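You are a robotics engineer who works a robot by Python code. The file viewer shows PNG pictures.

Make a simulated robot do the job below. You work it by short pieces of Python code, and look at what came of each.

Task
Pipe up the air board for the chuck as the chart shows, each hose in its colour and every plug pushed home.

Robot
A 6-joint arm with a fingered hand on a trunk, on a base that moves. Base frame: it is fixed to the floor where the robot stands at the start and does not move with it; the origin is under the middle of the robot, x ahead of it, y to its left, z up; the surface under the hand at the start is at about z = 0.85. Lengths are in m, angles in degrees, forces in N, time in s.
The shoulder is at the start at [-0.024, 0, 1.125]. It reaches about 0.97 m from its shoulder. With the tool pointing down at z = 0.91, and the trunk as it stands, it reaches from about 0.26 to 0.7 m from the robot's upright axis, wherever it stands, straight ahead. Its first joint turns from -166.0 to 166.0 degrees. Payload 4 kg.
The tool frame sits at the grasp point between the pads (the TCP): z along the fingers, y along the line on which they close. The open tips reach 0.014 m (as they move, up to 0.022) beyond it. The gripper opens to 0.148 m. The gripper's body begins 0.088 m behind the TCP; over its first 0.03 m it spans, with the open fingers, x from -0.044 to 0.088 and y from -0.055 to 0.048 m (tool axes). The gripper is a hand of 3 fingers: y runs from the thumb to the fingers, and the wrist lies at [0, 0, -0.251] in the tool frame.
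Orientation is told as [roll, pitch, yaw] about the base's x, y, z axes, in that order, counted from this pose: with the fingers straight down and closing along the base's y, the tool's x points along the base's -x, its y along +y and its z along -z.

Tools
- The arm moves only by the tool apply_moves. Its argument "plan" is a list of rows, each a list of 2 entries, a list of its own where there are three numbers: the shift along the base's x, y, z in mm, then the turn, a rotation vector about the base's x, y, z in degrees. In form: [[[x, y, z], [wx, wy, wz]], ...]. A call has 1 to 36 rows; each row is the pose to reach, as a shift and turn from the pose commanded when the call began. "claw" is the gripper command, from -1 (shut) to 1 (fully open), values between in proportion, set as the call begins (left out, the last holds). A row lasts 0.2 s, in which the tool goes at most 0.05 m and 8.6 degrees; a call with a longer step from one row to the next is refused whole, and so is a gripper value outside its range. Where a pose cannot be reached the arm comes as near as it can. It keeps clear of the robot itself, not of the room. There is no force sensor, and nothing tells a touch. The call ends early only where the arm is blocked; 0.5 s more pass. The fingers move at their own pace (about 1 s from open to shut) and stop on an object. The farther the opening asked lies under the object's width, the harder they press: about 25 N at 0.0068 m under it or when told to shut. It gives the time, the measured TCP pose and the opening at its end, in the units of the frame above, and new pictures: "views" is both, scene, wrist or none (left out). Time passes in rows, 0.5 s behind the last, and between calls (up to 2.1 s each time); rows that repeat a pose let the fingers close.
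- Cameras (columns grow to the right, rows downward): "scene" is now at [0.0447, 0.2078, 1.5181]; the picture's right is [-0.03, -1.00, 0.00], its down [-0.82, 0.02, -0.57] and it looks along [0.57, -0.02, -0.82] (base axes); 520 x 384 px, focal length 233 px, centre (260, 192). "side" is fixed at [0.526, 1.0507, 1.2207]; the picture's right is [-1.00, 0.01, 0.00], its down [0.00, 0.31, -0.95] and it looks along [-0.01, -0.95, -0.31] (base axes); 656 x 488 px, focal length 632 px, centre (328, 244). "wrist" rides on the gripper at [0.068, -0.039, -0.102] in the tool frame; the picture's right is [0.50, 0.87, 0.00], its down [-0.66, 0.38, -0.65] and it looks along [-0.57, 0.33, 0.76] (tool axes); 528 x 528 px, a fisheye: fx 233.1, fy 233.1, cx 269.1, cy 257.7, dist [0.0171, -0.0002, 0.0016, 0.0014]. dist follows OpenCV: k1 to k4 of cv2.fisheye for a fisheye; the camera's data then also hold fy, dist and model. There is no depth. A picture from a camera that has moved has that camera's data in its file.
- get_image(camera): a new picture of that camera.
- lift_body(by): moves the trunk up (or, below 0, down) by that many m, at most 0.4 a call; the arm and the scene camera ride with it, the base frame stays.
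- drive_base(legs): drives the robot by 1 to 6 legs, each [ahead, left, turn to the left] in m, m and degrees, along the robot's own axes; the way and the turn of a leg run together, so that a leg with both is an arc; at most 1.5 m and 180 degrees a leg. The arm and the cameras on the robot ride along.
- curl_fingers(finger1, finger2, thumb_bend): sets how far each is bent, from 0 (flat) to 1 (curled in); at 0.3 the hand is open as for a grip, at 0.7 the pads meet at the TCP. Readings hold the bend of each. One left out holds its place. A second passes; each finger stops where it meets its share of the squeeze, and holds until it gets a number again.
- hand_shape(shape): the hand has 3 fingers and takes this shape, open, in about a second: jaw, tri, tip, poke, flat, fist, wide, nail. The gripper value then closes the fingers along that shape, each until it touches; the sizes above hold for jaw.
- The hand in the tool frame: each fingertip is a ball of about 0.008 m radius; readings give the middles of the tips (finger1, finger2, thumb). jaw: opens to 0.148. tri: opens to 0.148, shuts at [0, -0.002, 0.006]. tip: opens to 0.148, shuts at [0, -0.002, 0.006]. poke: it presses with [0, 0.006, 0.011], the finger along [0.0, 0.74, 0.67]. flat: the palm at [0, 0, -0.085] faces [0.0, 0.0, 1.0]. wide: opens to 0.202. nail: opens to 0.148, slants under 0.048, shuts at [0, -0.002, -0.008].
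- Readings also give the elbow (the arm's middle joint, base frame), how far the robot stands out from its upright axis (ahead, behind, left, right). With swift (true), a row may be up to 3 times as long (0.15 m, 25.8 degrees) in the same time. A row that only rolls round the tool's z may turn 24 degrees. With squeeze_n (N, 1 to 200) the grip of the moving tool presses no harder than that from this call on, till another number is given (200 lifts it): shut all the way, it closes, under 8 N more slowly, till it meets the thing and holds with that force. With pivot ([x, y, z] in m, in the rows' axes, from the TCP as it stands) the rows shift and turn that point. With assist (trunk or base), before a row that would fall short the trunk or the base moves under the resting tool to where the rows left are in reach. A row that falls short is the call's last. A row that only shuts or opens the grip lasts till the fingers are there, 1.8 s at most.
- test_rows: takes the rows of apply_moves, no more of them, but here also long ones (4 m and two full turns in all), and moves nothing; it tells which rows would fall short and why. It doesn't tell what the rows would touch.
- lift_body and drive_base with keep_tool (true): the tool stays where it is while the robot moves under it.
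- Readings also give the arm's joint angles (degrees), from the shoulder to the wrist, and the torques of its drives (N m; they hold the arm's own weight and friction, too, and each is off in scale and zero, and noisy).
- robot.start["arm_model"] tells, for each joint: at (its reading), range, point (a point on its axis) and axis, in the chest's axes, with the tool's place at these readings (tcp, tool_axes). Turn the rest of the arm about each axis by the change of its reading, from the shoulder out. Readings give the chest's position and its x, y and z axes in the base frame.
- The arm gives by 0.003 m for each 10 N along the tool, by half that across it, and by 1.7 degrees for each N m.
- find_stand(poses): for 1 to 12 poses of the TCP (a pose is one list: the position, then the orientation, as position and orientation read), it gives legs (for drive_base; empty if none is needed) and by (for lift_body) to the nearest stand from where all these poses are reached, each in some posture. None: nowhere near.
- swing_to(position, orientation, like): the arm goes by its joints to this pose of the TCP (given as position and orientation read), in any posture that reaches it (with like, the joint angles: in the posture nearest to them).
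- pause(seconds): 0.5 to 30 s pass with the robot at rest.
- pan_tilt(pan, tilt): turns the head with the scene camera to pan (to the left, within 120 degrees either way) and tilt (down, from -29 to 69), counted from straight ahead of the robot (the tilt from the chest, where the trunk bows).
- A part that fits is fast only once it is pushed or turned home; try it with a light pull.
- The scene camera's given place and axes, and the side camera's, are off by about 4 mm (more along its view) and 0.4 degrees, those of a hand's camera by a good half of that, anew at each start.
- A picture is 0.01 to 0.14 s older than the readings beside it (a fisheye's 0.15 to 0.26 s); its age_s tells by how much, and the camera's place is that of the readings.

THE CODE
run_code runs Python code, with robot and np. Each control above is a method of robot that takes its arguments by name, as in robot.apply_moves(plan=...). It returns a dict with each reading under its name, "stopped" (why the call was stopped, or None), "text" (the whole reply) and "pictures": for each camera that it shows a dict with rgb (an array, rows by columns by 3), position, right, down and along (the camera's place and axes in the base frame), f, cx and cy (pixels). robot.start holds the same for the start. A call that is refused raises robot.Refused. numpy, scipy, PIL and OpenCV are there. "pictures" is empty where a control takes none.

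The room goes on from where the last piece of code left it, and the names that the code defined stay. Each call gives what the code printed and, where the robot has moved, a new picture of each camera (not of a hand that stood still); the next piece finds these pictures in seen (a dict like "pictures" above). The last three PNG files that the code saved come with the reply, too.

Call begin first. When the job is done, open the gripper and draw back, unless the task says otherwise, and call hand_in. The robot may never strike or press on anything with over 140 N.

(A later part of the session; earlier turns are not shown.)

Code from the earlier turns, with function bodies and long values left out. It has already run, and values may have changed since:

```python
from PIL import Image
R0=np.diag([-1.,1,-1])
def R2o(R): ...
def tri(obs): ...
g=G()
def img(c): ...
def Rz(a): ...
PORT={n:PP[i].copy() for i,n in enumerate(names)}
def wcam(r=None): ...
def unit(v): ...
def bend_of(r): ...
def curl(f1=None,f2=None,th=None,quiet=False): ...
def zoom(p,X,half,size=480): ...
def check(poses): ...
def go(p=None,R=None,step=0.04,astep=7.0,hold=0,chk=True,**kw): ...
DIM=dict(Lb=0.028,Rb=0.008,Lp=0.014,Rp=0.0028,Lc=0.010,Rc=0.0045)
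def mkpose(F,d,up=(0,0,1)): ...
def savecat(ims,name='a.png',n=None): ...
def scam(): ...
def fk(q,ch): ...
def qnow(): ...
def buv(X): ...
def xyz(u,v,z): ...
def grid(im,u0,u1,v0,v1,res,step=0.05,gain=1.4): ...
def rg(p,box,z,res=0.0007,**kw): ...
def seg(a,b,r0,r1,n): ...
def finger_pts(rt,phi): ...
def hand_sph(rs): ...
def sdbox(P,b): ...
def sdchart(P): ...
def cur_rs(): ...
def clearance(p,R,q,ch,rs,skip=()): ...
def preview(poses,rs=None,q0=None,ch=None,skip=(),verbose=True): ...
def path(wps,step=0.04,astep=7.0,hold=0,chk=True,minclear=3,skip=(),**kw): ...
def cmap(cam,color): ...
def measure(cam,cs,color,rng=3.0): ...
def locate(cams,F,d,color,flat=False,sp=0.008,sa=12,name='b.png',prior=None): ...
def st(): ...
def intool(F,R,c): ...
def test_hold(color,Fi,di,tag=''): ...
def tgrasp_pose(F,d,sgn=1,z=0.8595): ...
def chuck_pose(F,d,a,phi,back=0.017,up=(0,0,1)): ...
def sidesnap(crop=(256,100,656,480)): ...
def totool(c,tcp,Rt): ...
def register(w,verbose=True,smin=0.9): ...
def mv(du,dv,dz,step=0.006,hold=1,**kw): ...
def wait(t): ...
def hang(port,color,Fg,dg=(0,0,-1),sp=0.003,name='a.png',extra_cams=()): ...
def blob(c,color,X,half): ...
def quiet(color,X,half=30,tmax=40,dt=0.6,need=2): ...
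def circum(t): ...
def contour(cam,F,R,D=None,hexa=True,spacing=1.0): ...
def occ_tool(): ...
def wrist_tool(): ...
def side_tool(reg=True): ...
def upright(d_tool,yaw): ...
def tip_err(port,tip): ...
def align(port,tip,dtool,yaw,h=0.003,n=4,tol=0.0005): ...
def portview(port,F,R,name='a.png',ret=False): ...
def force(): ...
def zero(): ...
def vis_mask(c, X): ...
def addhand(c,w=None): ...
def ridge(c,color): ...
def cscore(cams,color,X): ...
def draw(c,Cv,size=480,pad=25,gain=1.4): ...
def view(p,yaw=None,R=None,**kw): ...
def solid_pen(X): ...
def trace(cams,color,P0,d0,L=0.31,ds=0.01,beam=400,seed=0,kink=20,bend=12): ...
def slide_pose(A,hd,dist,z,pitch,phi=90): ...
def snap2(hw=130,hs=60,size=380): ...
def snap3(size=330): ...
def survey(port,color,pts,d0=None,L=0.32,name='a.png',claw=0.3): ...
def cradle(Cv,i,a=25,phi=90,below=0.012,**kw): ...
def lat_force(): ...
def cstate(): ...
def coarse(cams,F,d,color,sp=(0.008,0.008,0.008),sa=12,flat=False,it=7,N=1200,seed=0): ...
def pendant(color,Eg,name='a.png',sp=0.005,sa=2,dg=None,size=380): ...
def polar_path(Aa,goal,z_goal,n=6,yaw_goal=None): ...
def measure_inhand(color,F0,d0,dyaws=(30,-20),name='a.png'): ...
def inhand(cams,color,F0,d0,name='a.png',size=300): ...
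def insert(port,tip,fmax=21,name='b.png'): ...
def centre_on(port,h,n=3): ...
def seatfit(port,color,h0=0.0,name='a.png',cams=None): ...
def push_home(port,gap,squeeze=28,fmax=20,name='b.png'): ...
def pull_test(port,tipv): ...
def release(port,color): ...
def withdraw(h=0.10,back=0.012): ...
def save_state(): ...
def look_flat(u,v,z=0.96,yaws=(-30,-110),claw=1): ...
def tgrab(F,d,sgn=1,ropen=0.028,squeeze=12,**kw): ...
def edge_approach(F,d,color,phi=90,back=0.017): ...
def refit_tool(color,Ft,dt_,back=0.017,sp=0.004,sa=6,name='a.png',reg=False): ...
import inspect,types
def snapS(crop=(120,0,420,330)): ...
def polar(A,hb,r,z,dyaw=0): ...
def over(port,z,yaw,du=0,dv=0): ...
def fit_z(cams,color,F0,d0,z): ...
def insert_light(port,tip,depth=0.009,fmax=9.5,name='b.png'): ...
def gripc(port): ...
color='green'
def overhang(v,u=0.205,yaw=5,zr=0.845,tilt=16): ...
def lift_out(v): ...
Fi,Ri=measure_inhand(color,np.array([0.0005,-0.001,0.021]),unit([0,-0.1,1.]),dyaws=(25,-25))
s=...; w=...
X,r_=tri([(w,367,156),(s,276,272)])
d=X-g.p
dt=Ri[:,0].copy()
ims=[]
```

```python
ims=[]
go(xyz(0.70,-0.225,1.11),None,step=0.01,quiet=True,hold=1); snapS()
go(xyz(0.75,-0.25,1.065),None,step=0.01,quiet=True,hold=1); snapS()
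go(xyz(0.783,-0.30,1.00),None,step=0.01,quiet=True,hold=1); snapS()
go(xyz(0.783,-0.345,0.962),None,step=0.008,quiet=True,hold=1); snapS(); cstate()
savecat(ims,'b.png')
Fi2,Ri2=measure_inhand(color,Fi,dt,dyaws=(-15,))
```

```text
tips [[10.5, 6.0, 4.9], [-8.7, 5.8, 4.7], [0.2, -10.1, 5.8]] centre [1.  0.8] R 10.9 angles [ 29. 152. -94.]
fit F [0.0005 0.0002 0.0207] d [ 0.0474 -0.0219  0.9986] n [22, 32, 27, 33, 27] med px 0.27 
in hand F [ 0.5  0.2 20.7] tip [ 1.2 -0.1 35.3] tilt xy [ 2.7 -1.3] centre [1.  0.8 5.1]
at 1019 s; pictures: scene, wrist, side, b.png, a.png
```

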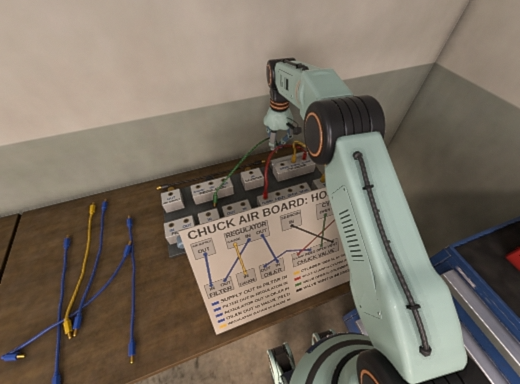

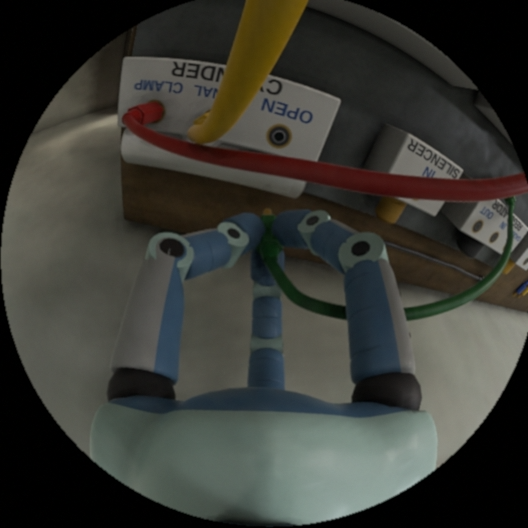

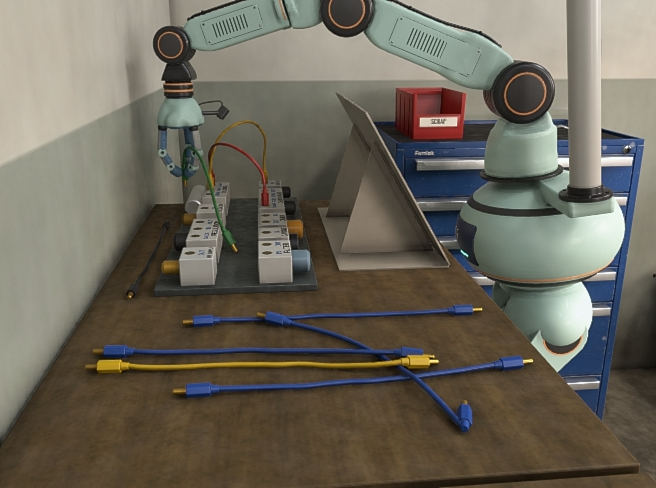

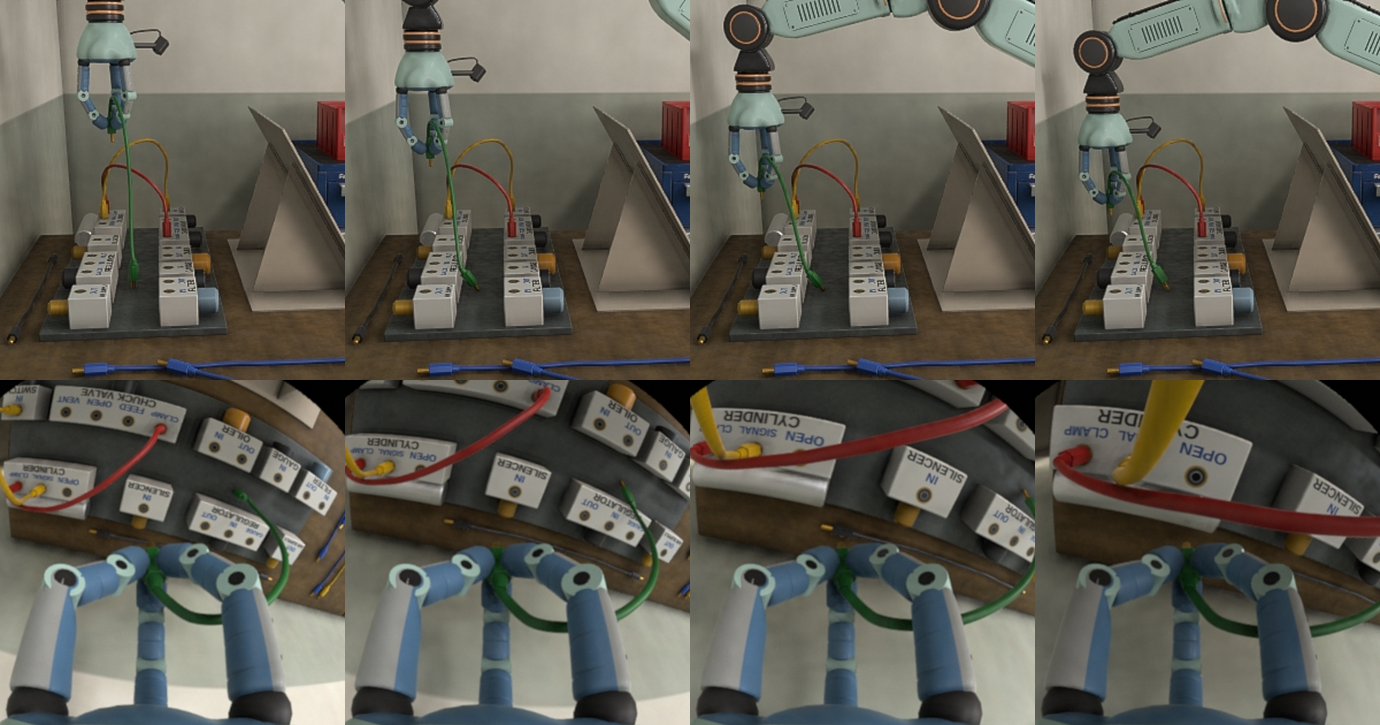

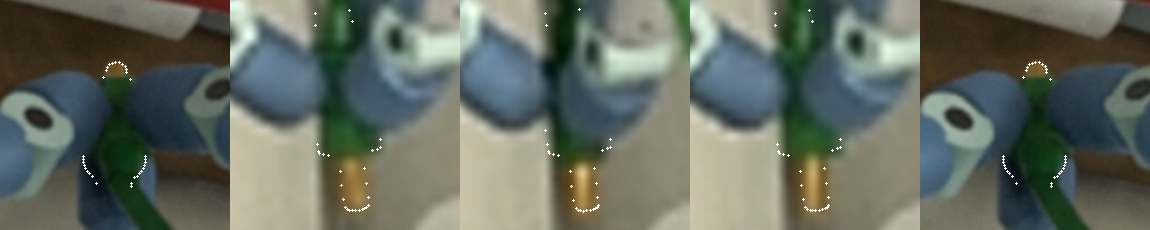

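```python
Fi=np.array([0.0007,0.0004,0.0207]); dt=unit([0.01,-0.035,1]); Ri=mkpose(Fi,dt)[1]; tip=Fi+DIM['Lp']*dt; port='CYL OPEN'
ims=[]; zero()
go(xyz(0.783,-0.345,0.958),Rz(-30)@R0,astep=3,quiet=True,hold=1); snapS()
for u_ in (0.765,0.750,0.737):
    go(xyz(u_,-0.349,0.956),None,step=0.004,quiet=True,hold=1,minclear=-2); snapS(); cstate()
savecat(ims,'b.png'); w=register(wcam())
```

```text
tips [[10.5, 6.0, 4.9], [-8.7, 5.8, 4.7], [0.2, -10.1, 5.8]] centre [1.  0.8] R 10.9 angles [ 29. 152. -94.]
tips [[10.5, 6.0, 4.9], [-8.7, 5.8, 4.7], [0.2, -10.1, 5.8]] centre [1.  0.8] R 10.9 angles [ 29. 152. -94.]
tips [[10.5, 6.0, 4.9], [-8.7, 5.8, 4.7], [0.2, -10.1, 5.8]] centre [1.  0.8] R 10.9 angles [ 29. 152. -94.]
register: 1 ports, shift [1.  1.1 0.3] [ 0.01 -0.01 -0.  ] rms 0.01
at 1024 s; pictures: scene, wrist, side, b.png
```

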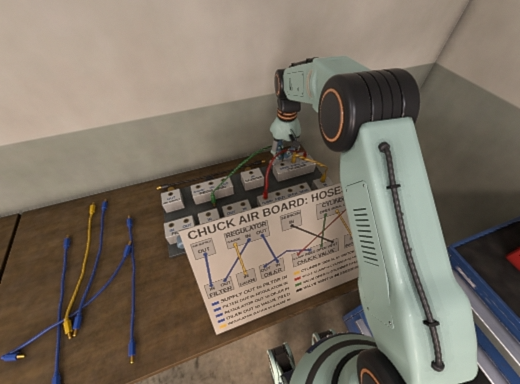

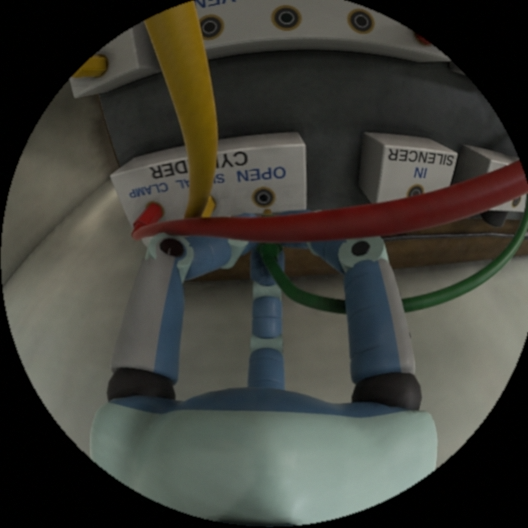

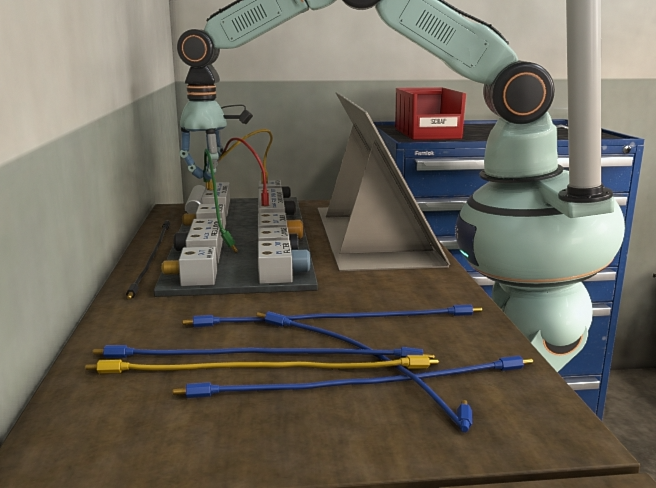

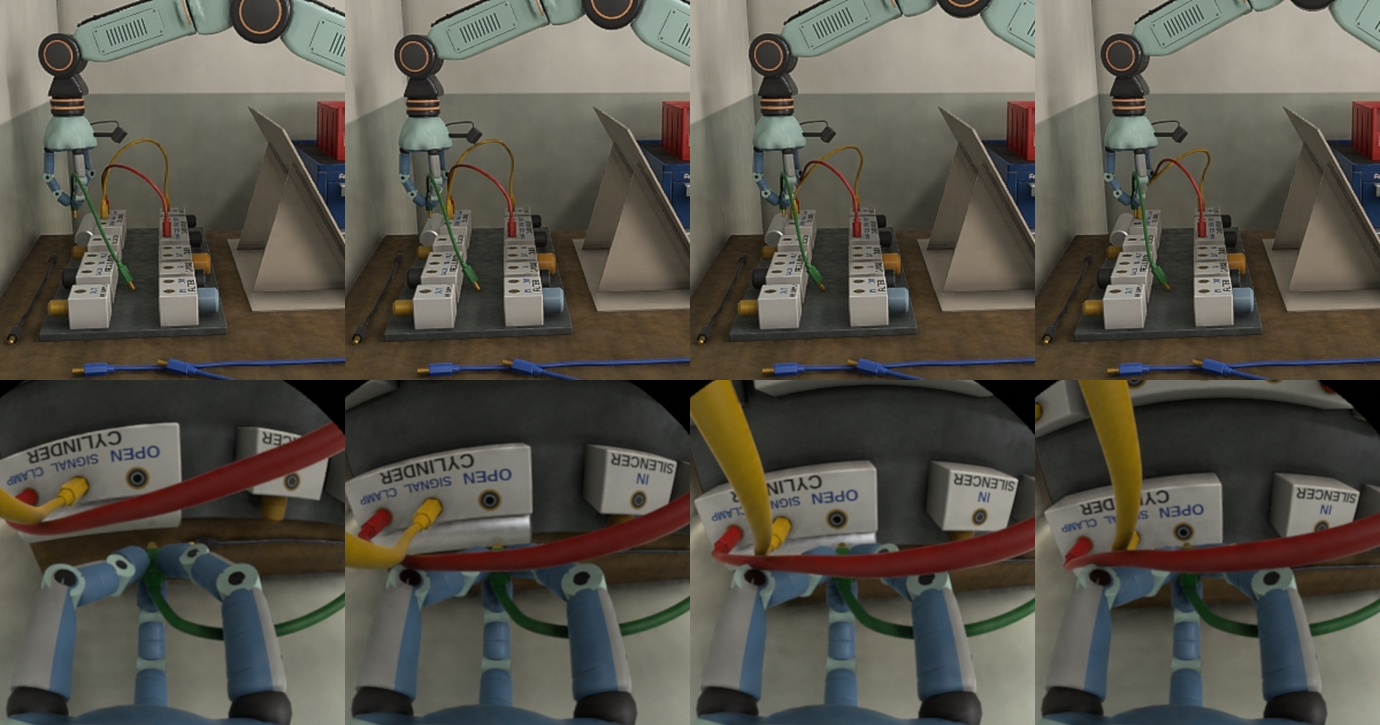

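```python
src=inspect.getsource(register).replace(">243",">250").replace("""        if verbose: print('register: no ports'); 
        return w""","""        if verbose: print('register: no ports')
        g.nreg=0; sh=getattr(g,'shift',np.zeros(3)); c=mkcam(w,w['tcp']+sh,w['Rt'],TC,RC); c['tcp']=w['tcp']+sh; c['Rt']=w['Rt']; return c""").replace("    c=mk(s.x);","    g.nreg=len(ob); g.regnames=[o[0] for o in ob]; c=mk(s.x);")
exec(src); g.shift=np.zeros(3)
R=upright(dt,-30); go(PORT[port]+[0,0,0.009]-R@tip,R,step=0.003,astep=2,hold=2,quiet=True,chk=False)
for h in (0.009,0.009,0.005,0.003):
    e=tip_err(port,tip); print((buv(e)*1000).round(1),g.nreg,g.regnames,((g.w['tcp']-g.last['position'])*1000).round(1))
    go(g.p-(e-[0,0,h])*[0.85,0.85,0.8],hold=2,quiet=True,chk=False)
e=tip_err(port,tip); print((buv(e)*1000).round(1),g.nreg,g.regnames,((g.w['tcp']-g.last['position'])*1000).round(1))
portview(port,Fi,Ri,name='b.png')
```

```text
[ 0.9  0.3 10.2] 2 ['SILENCER IN', 'VALVE OPEN'] [ 0.  -0.9  0.4]
[-0.2  0.2  8.8] 2 ['SILENCER IN', 'VALVE OPEN'] [ 0.4 -0.  -0.7]
[ 0.5 -0.2  9.3] 2 ['SILENCER IN', 'VALVE OPEN'] [-1.1 -1.  -1.3]
[-0.6  0.3  5.7] 2 ['SILENCER IN', 'VALVE VENT'] [ 0.4 -1.5 -0.7]
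[-0.2 -0.6  3. ] 2 ['SILENCER IN', 'VALVE VENT'] [-1.4 -1.1  0.1]
at 1028 s; pictures: scene, wrist, side, b.png
```

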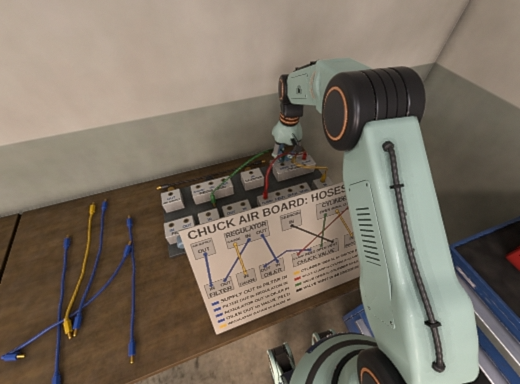

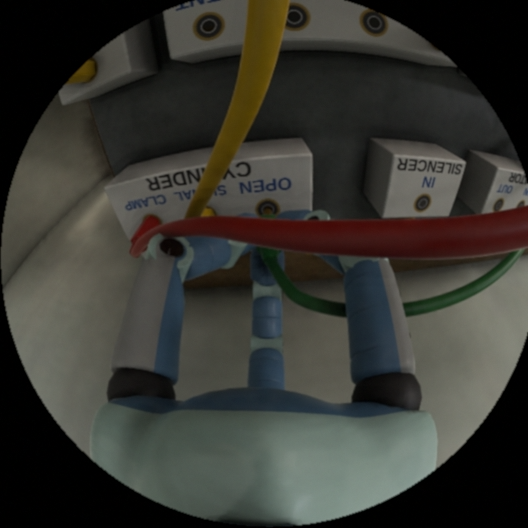

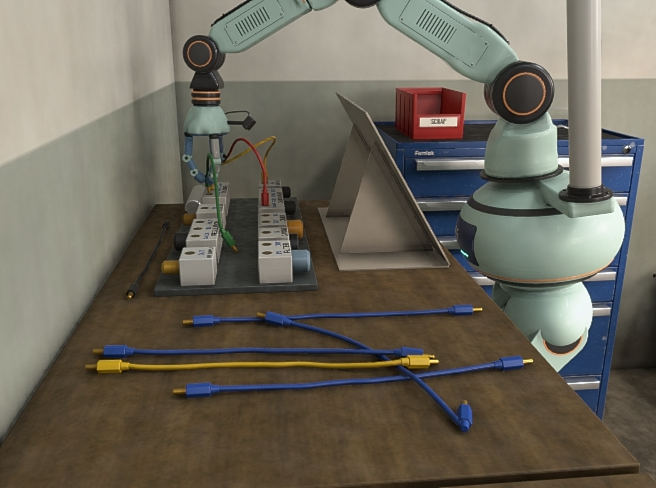

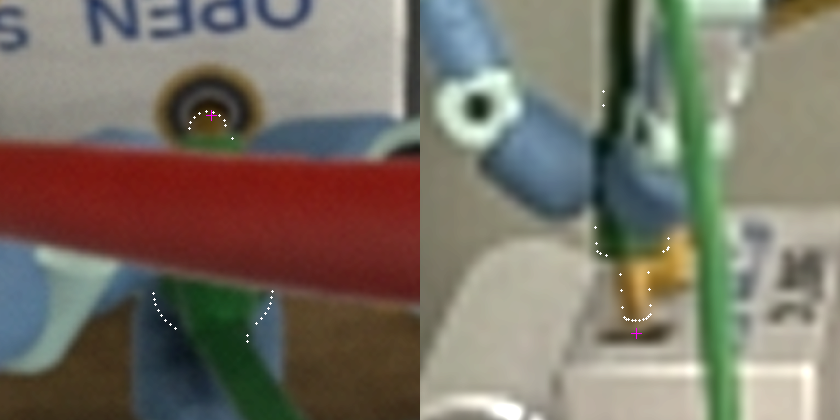

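```python
ok=insert(port,tip); print(g.nreg,g.regnames)
```

```text
-0.4/-0N(0.0,0.1) 1.0/1N(-0.7,0.2) 2.1/2N(-0.5,-0.0) 3.2/5N(-0.3,-0.1) 4.6/3N(-0.1,-0.2) 6.5/4N(0.1,-0.3) 7.4/6N(0.1,-0.4) 9.4/9N(0.8,0.3) 9.3/11N(0.4,-0.4) 12.4/10N(0.6,0.0) 14.4/11N(0.5,-0.1) 15.2/16N(0.4,-0.1) 15.5/17N(0.5,-0.1) 15.6/19N(0.6,-0.1) 15.7/24N(0.6,-0.2)
seated? True
tips [[11.0, 6.5, 3.5], [-8.7, 5.8, 4.7], [0.2, -10.1, 5.8]] centre [1.3 1. ] R 11.1 angles [ 30. 154. -96.]
2 ['REG OUT', 'SILENCER IN']
at 1037 s; pictures: scene, wrist, side, b.png
```

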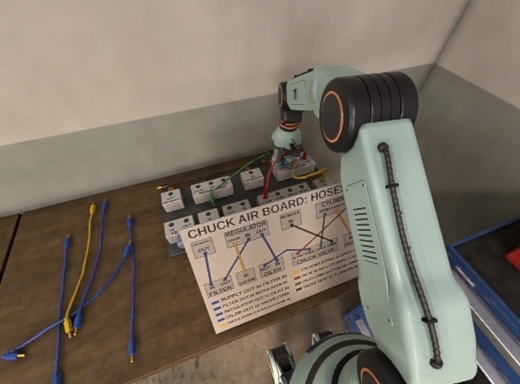

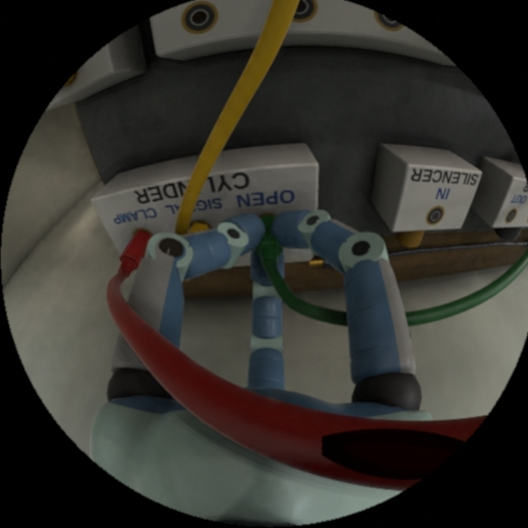

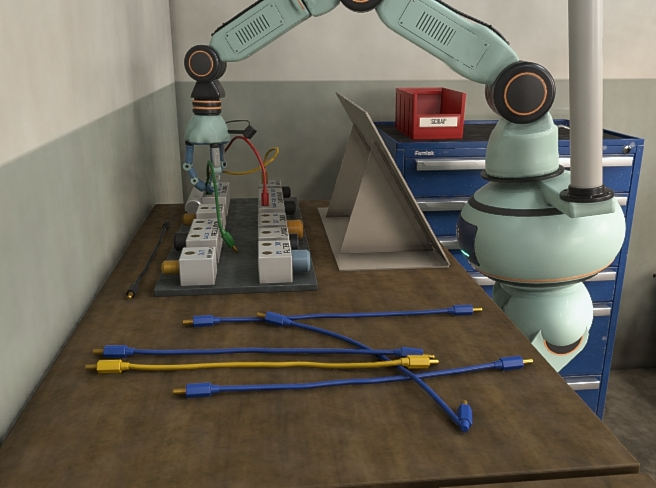

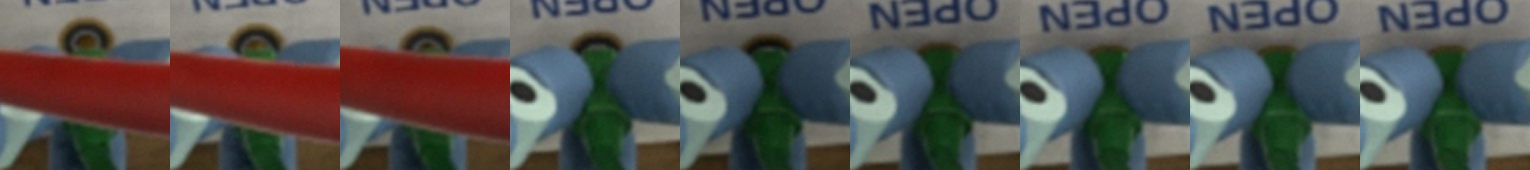

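```python
pull_test(port,tip)
gap=release(port,color); ims=[]
go(g.p+[0,0,0.03],step=0.006,quiet=True,chk=False); snapS()
go(g.p+xyz(0.012,0,0.03),step=0.008,quiet=True,chk=False); snapS()
go(g.p+xyz(0.008,0,0.05),step=0.01,quiet=True,chk=False); snapS()
go(g.p+xyz(0,0,0.06),step=0.015,quiet=True,chk=False); wait(1); snapS()
savecat(ims,'b.png'); save_state()
```

```text
pull and re-press 15.6/19N 14.6/8N 14.6/5N 15.0/-0N 14.3/1N 14.7/-1N 14.6/-3N 14.3/-5N 14.3/-1N 14.5/4N 14.1/8N 14.6/14N
CYL OPEN gap -1.6 mm tilt [6.5 0.6]
at 1052 s; pictures: scene, wrist, side, a.png, b.png
```

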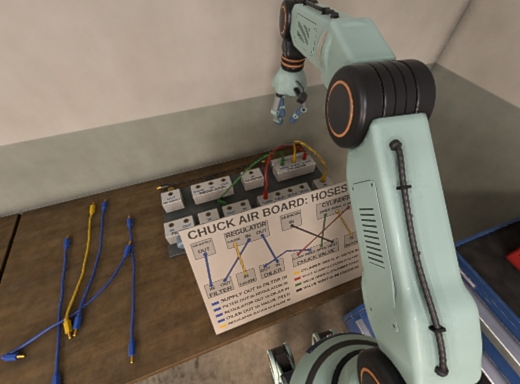

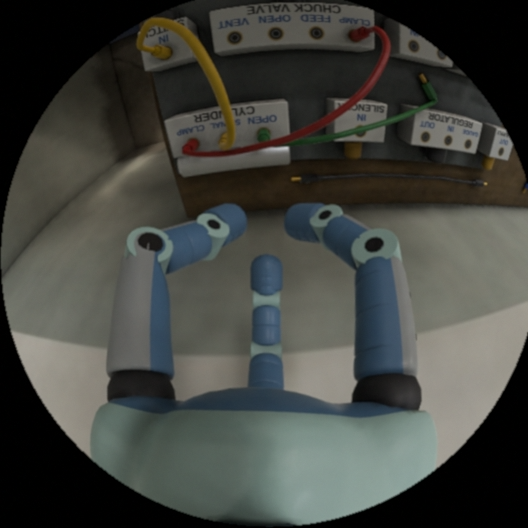

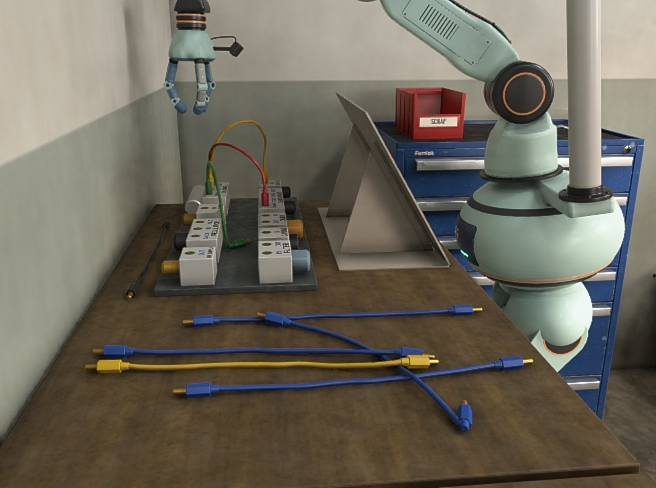

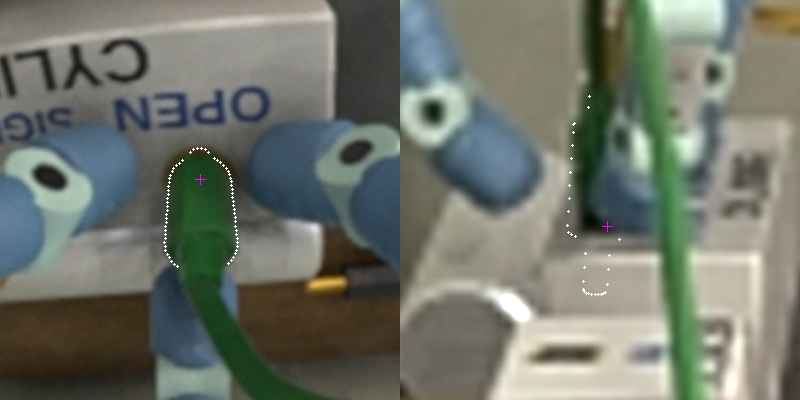

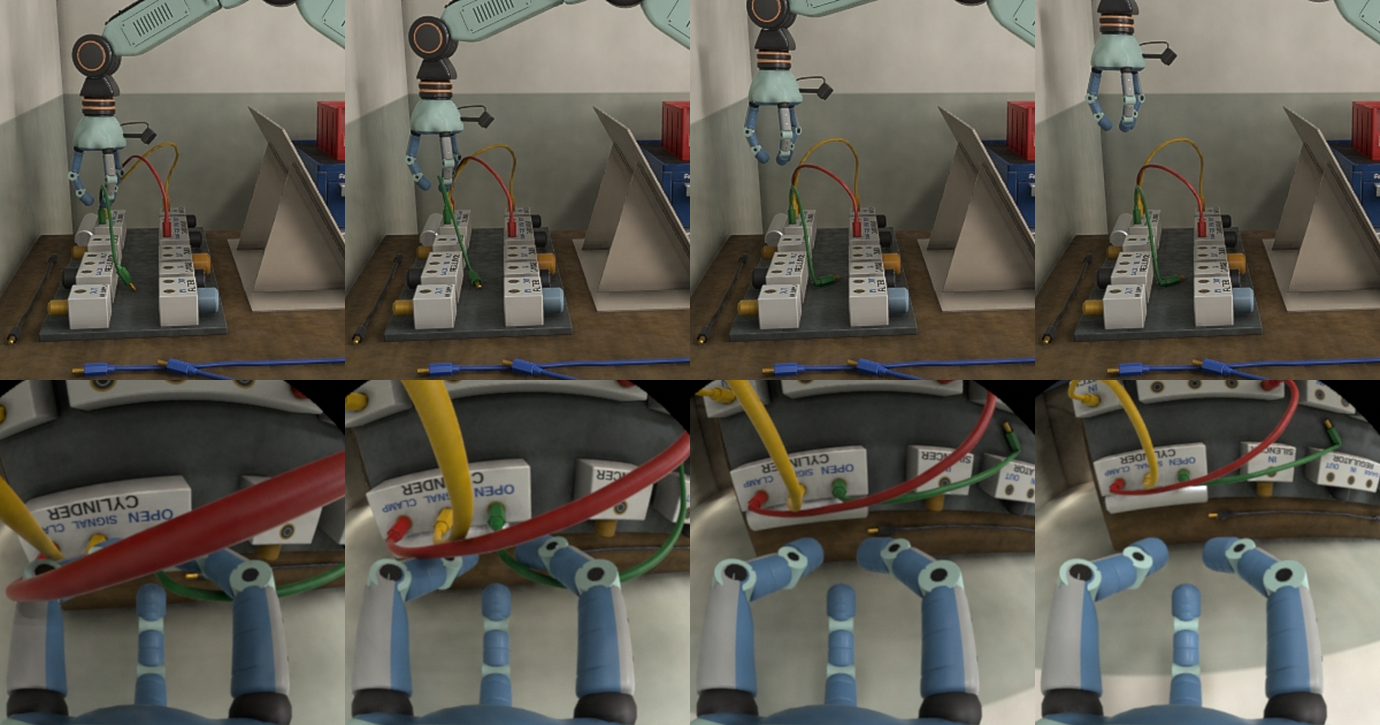

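```python
anchor='CYL OPEN'; va=buv(PORT[anchor])[1]
go(xyz(0.72,va+0.10,1.10),Rz(-60)@R0,quiet=True)
Cv,cams=survey(anchor,color,[(.70,va+.21,1.05,-150),(.72,va+.17,1.05,-205),(.70,va+.13,1.08,-205)],[0,.3,.95])
```

```text
[[736.0, -351.0, 941.0], [733.0, -337.0, 966.0], [726.0, -311.0, 976.0], [718.0, -282.0, 971.0], [712.0, -254.0, 965.0], [709.0, -225.0, 959.0], [706.0, -197.0, 949.0], [701.0, -172.0, 933.0], [699.0, -146.0, 919.0], [693.0, -120.0, 906.0], [682.0, -106.0, 883.0]]
at 1059 s; pictures: scene, wrist, side, a.png
```

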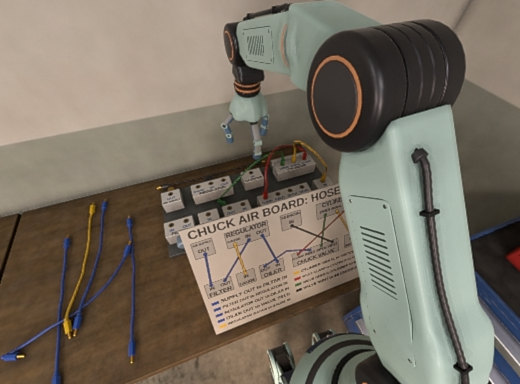

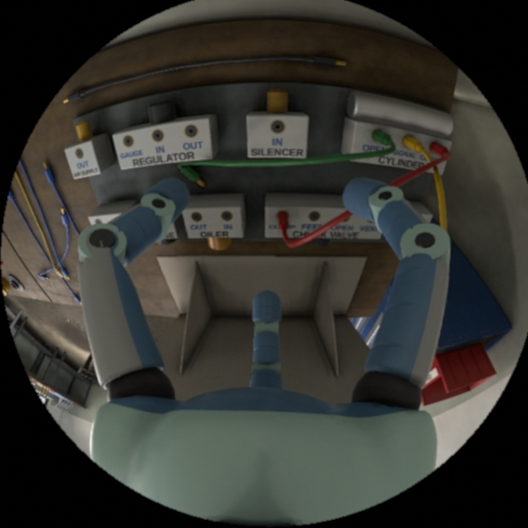

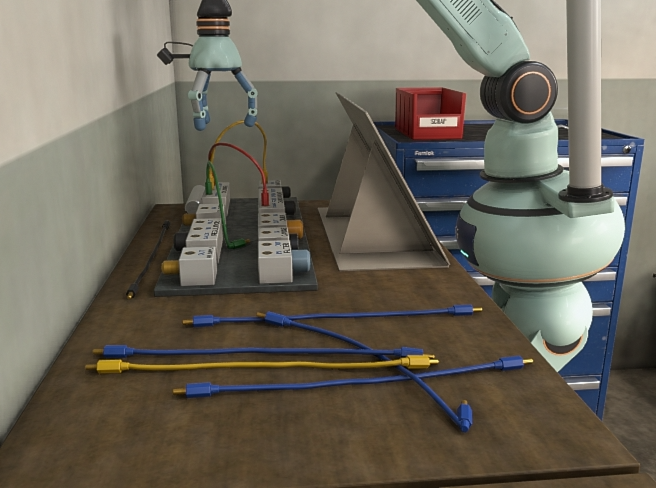

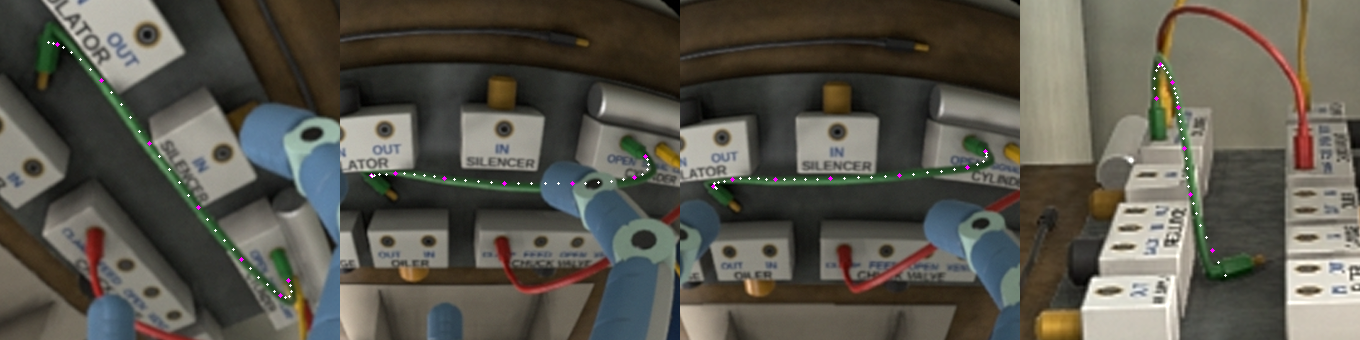

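```python
ims=[]
A=PORT[anchor]+[0,0,.034]; hd=unit((Cv[24]-A)*[1,1,0]); print(buv(hd))
cradle(Cv,19,a=32,below=0.013); snap2(size=300); print(R2o(g.R),buv(g.p))
for (d_,z_,p_) in [(.19,.955,56),(.22,.972,50)]:
    go(*slide_pose(A,hd,d_,z_,p_),step=.006,astep=3,quiet=True); print(d_,'lat %.1f'%lat_force()); snap2(size=300)
savecat(ims,'a.png')
```

```text
[-0.1795  0.9838 -0.    ]
cradle at [ 0.7039 -0.1883  0.9441] [-0.1395  0.8449 -0.5165]
[ -26.9055   -0.     -165.6929] [ 0.7055 -0.1976  0.9383]
0.19 lat -0.7
0.22 lat -1.0
at 1070 s; pictures: scene, wrist, side, a.png
```

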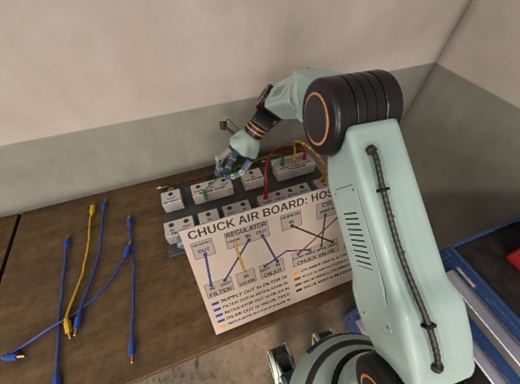

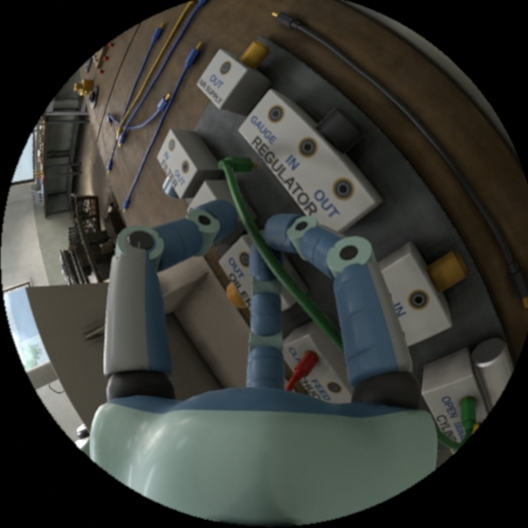

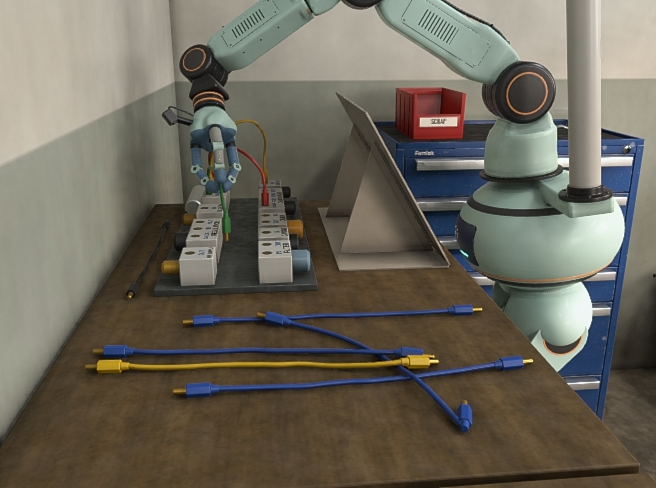

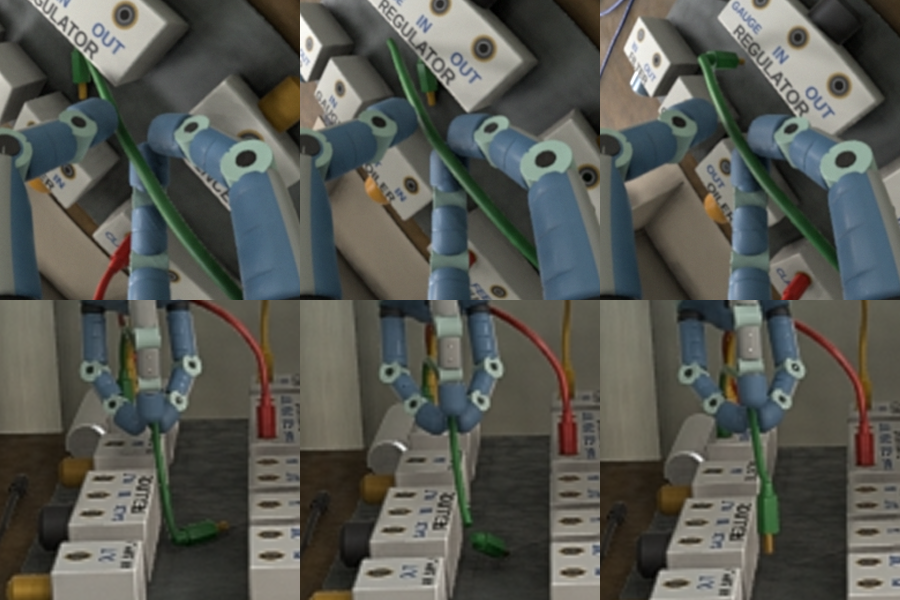

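```python
def slide_up(A,hd,color,start=0):
    global ims; ims=[]
    for (d_,z_,p_) in [(.255,.985,48),(.266,1.01,60)][start:]:
        go(*slide_pose(A,hd,d_,z_,p_),step=.006,astep=3,quiet=True); f=lat_force(); print('lat %.1f'%f)
        if abs(f)>6: snap3(300); savecat(ims,'b.png'); raise RuntimeError('force')
    snap3(300); curl(None,None,bend_of(.036),quiet=True)
    go(*slide_pose(A,hd,.257,1.05,78),step=.006,astep=3,quiet=True); print('lat %.1f'%lat_force()); snap3(300)
    go(*slide_pose(A,hd,.245,1.09,89.9),step=.006,astep=3,quiet=True,hold=3); print('lat %.1f'%lat_force()); wait(3); snap3(300)
    savecat(ims,'b.png'); cstate()
    return pendant(color,[0.001,-.018,-.012],sp=0.004,sa=1)
E,F,R=slide_up(A,hd,color)
```

```text
lat -0.2
lat -3.0
lat -1.7
lat -4.3
tips [[7.2, 5.0, 6.1], [-7.9, 5.3, 5.7], [-0.6, -38.2, 5.6]] centre [ -0.8 -15.9] R 22.3 angles [ 69. 109. -90.]
hose end [  0.8 -22.6  -1.9] F [  6.1 -22.5  32. ] tilt [8.9 0.2] score 0.67
at 1083 s; pictures: scene, wrist, side, b.png, a.png
```

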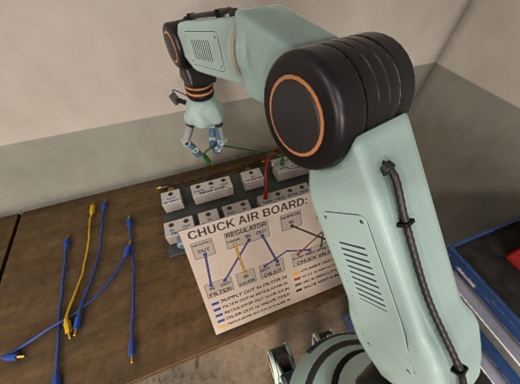

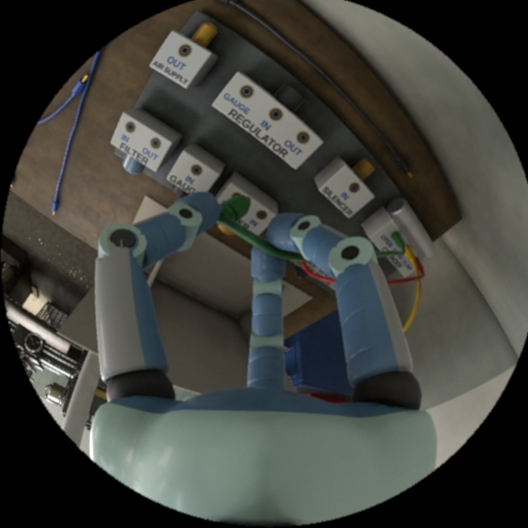

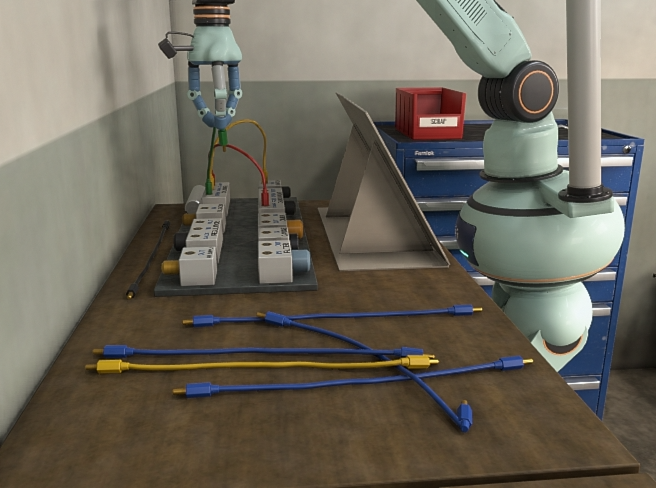

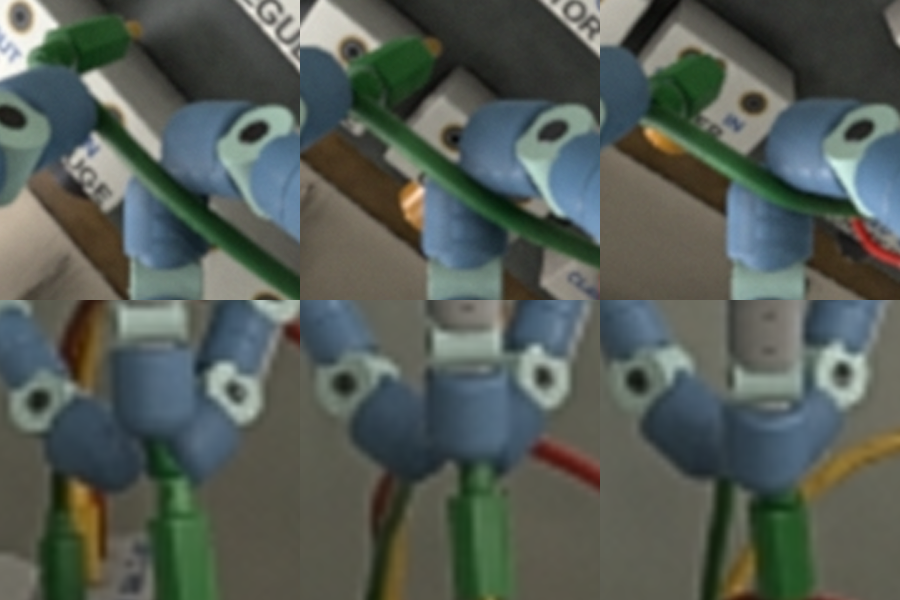

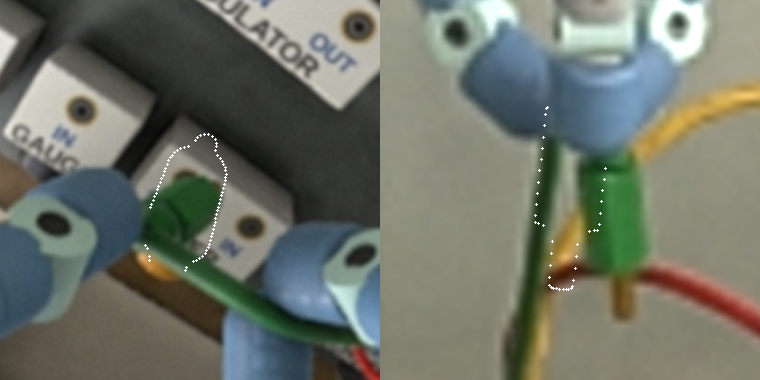

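```python
E,F,R=pendant(color,[-0.002,-.036,0.008],sp=0.008,sa=4)
a=img('scene'); Image.fromarray(zoom(a if isinstance(a,dict) else seen['scene'],g.p+xyz(0,-0.08,-0.03),70,560)).save('b.png')
```

```text
hose end [ -3.1 -24.2   6.2] F [ -5.2 -19.9  40.1] tilt [-3.5  7.2] score 1.11
at 1083 s; pictures: a.png, b.png
```

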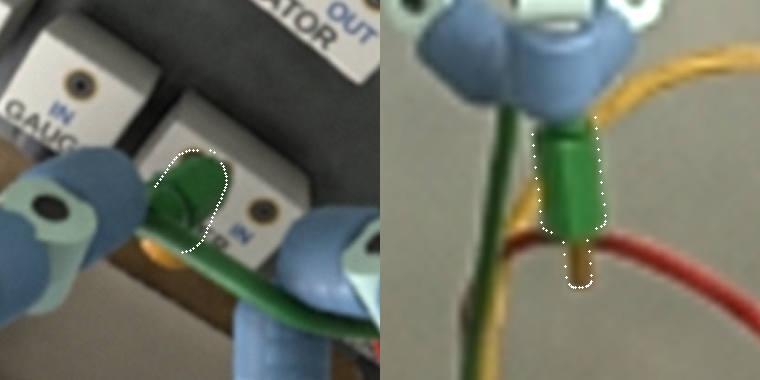

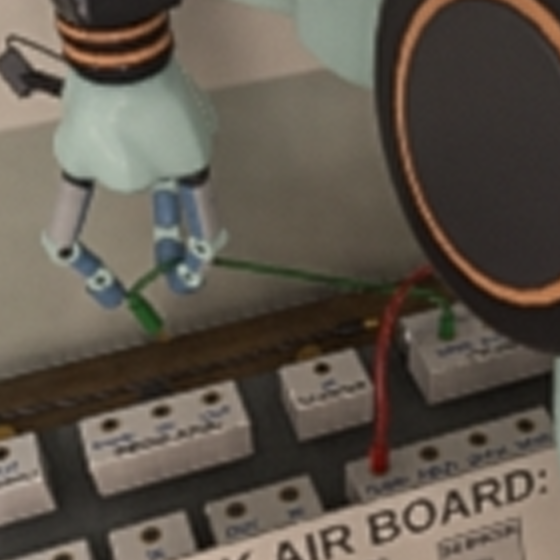

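```python
def snap4(size=300):
    w=wcam(); s=scam(); a=img('scene'); a=a if isinstance(a,dict) else None; X=w['tcp']+w['Rt']@[0,-0.008,0.010]
    ims.append(np.vstack([np.clip(zoom(w,X,60,size)*1.5,0,255).astype(np.uint8),zoom(s,X,24,size),np.clip(zoom(a,X,26,size)*1.3,0,255).astype(np.uint8)]))
up_dir=unit(g.p-A); ims=[]; zero()
for k in range(3):
    go(g.p+0.004*up_dir,step=0.002,hold=2,quiet=True,chk=False); f=lat_force(); print('lat %.1f'%f); snap4()
    if abs(f)>4: break
savecat(ims,'b.png'); print(buv(g.p),np.linalg.norm(g.p-A))
```

```text
lat 2.8
lat 2.1
lat 2.4
[ 0.6903 -0.1002  1.1024] 0.3019812262806394
at 1086 s; pictures: scene, wrist, side, b.png
```

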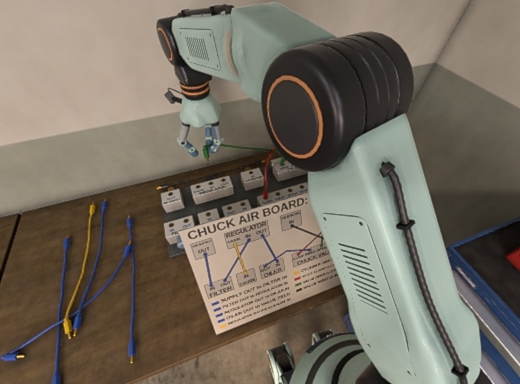

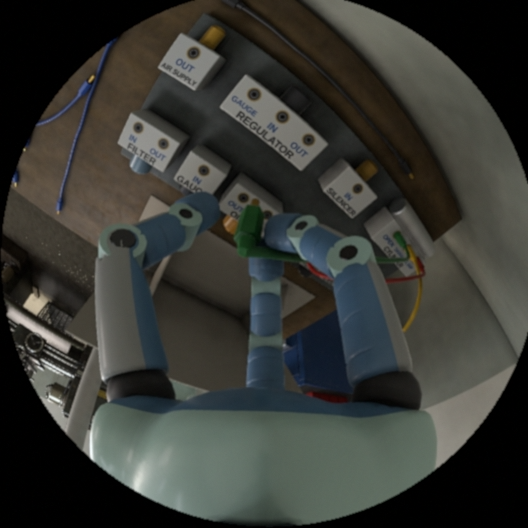

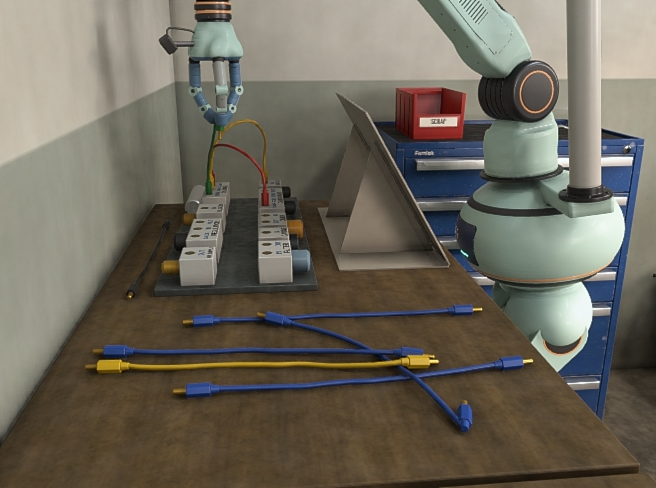

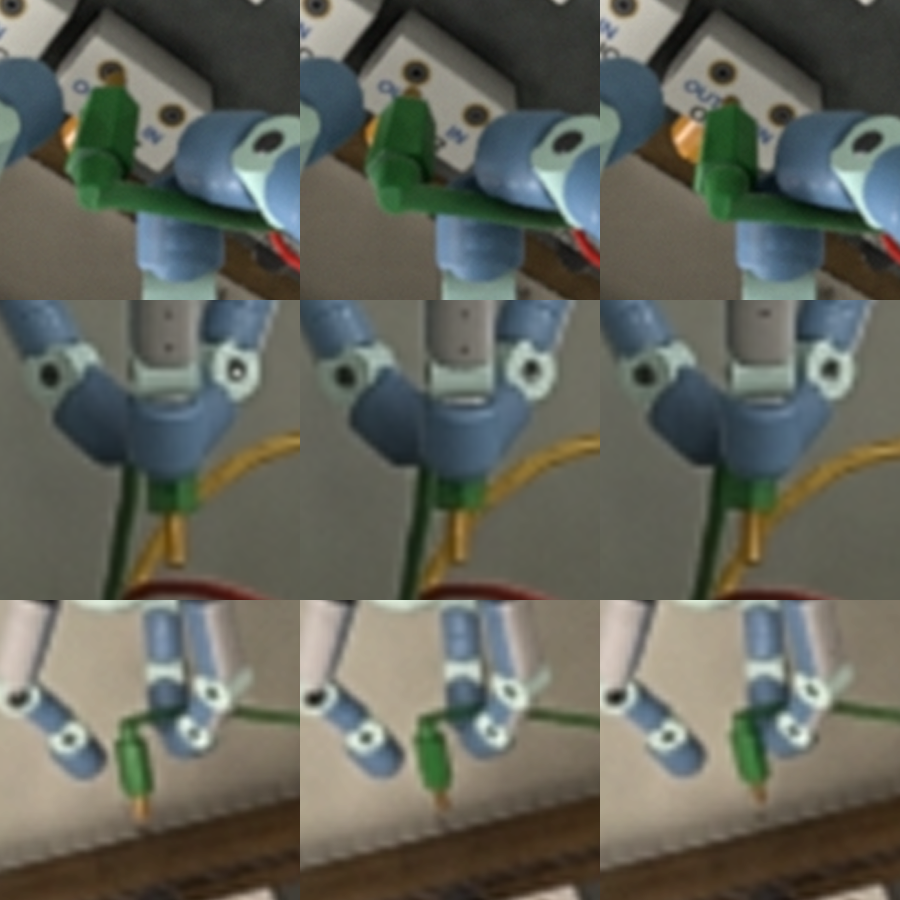

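```python
go(hold=1,squeeze_n=8,quiet=True,chk=False); ims=[]
curl(bend_of(.009),bend_of(.009),bend_of(.030),quiet=True); wait(1.5); cstate(); snap4()
E,F,R=pendant(color,[0.001,-.012,-.012],sp=0.004,sa=3)
need=min(0.008,max(0,-0.0068-E[1])); print('pull',need)
if need>0.001:
    go(g.p+need*up_dir,step=0.002,hold=2,quiet=True,chk=False); print('lat %.1f'%lat_force()); wait(1); snap4(); cstate()
    E,F,R=pendant(color,[0.001,-.008,-.011],sp=0.003,sa=3)
savecat(ims,'b.png')
```

```text
tips [[8.2, 4.6, 5.6], [-9.6, 5.0, 6.5], [0.4, -30.4, 5.9]] centre [ -1.1 -11.7] R 18.8 angles [ 60. 117. -86.]
hose end [  1.7 -10.7  -7.6] F [-0.2 -9.6 26.6] tilt [-3.1  1.7] score 1.12
pull 0.0038608640175050316
lat 2.5
tips [[10.1, 5.0, 6.1], [-9.6, 5.0, 6.5], [0.4, -30.4, 5.9]] centre [  0.3 -11.3] R 19.1 angles [ 59. 121. -90.]
hose end [ 4.9 -9.3 -6.8] F [ 1.  -9.9 27.2] tilt [-6.6 -1.1] score 1.18
at 1093 s; pictures: scene, wrist, side, a.png, b.png
```

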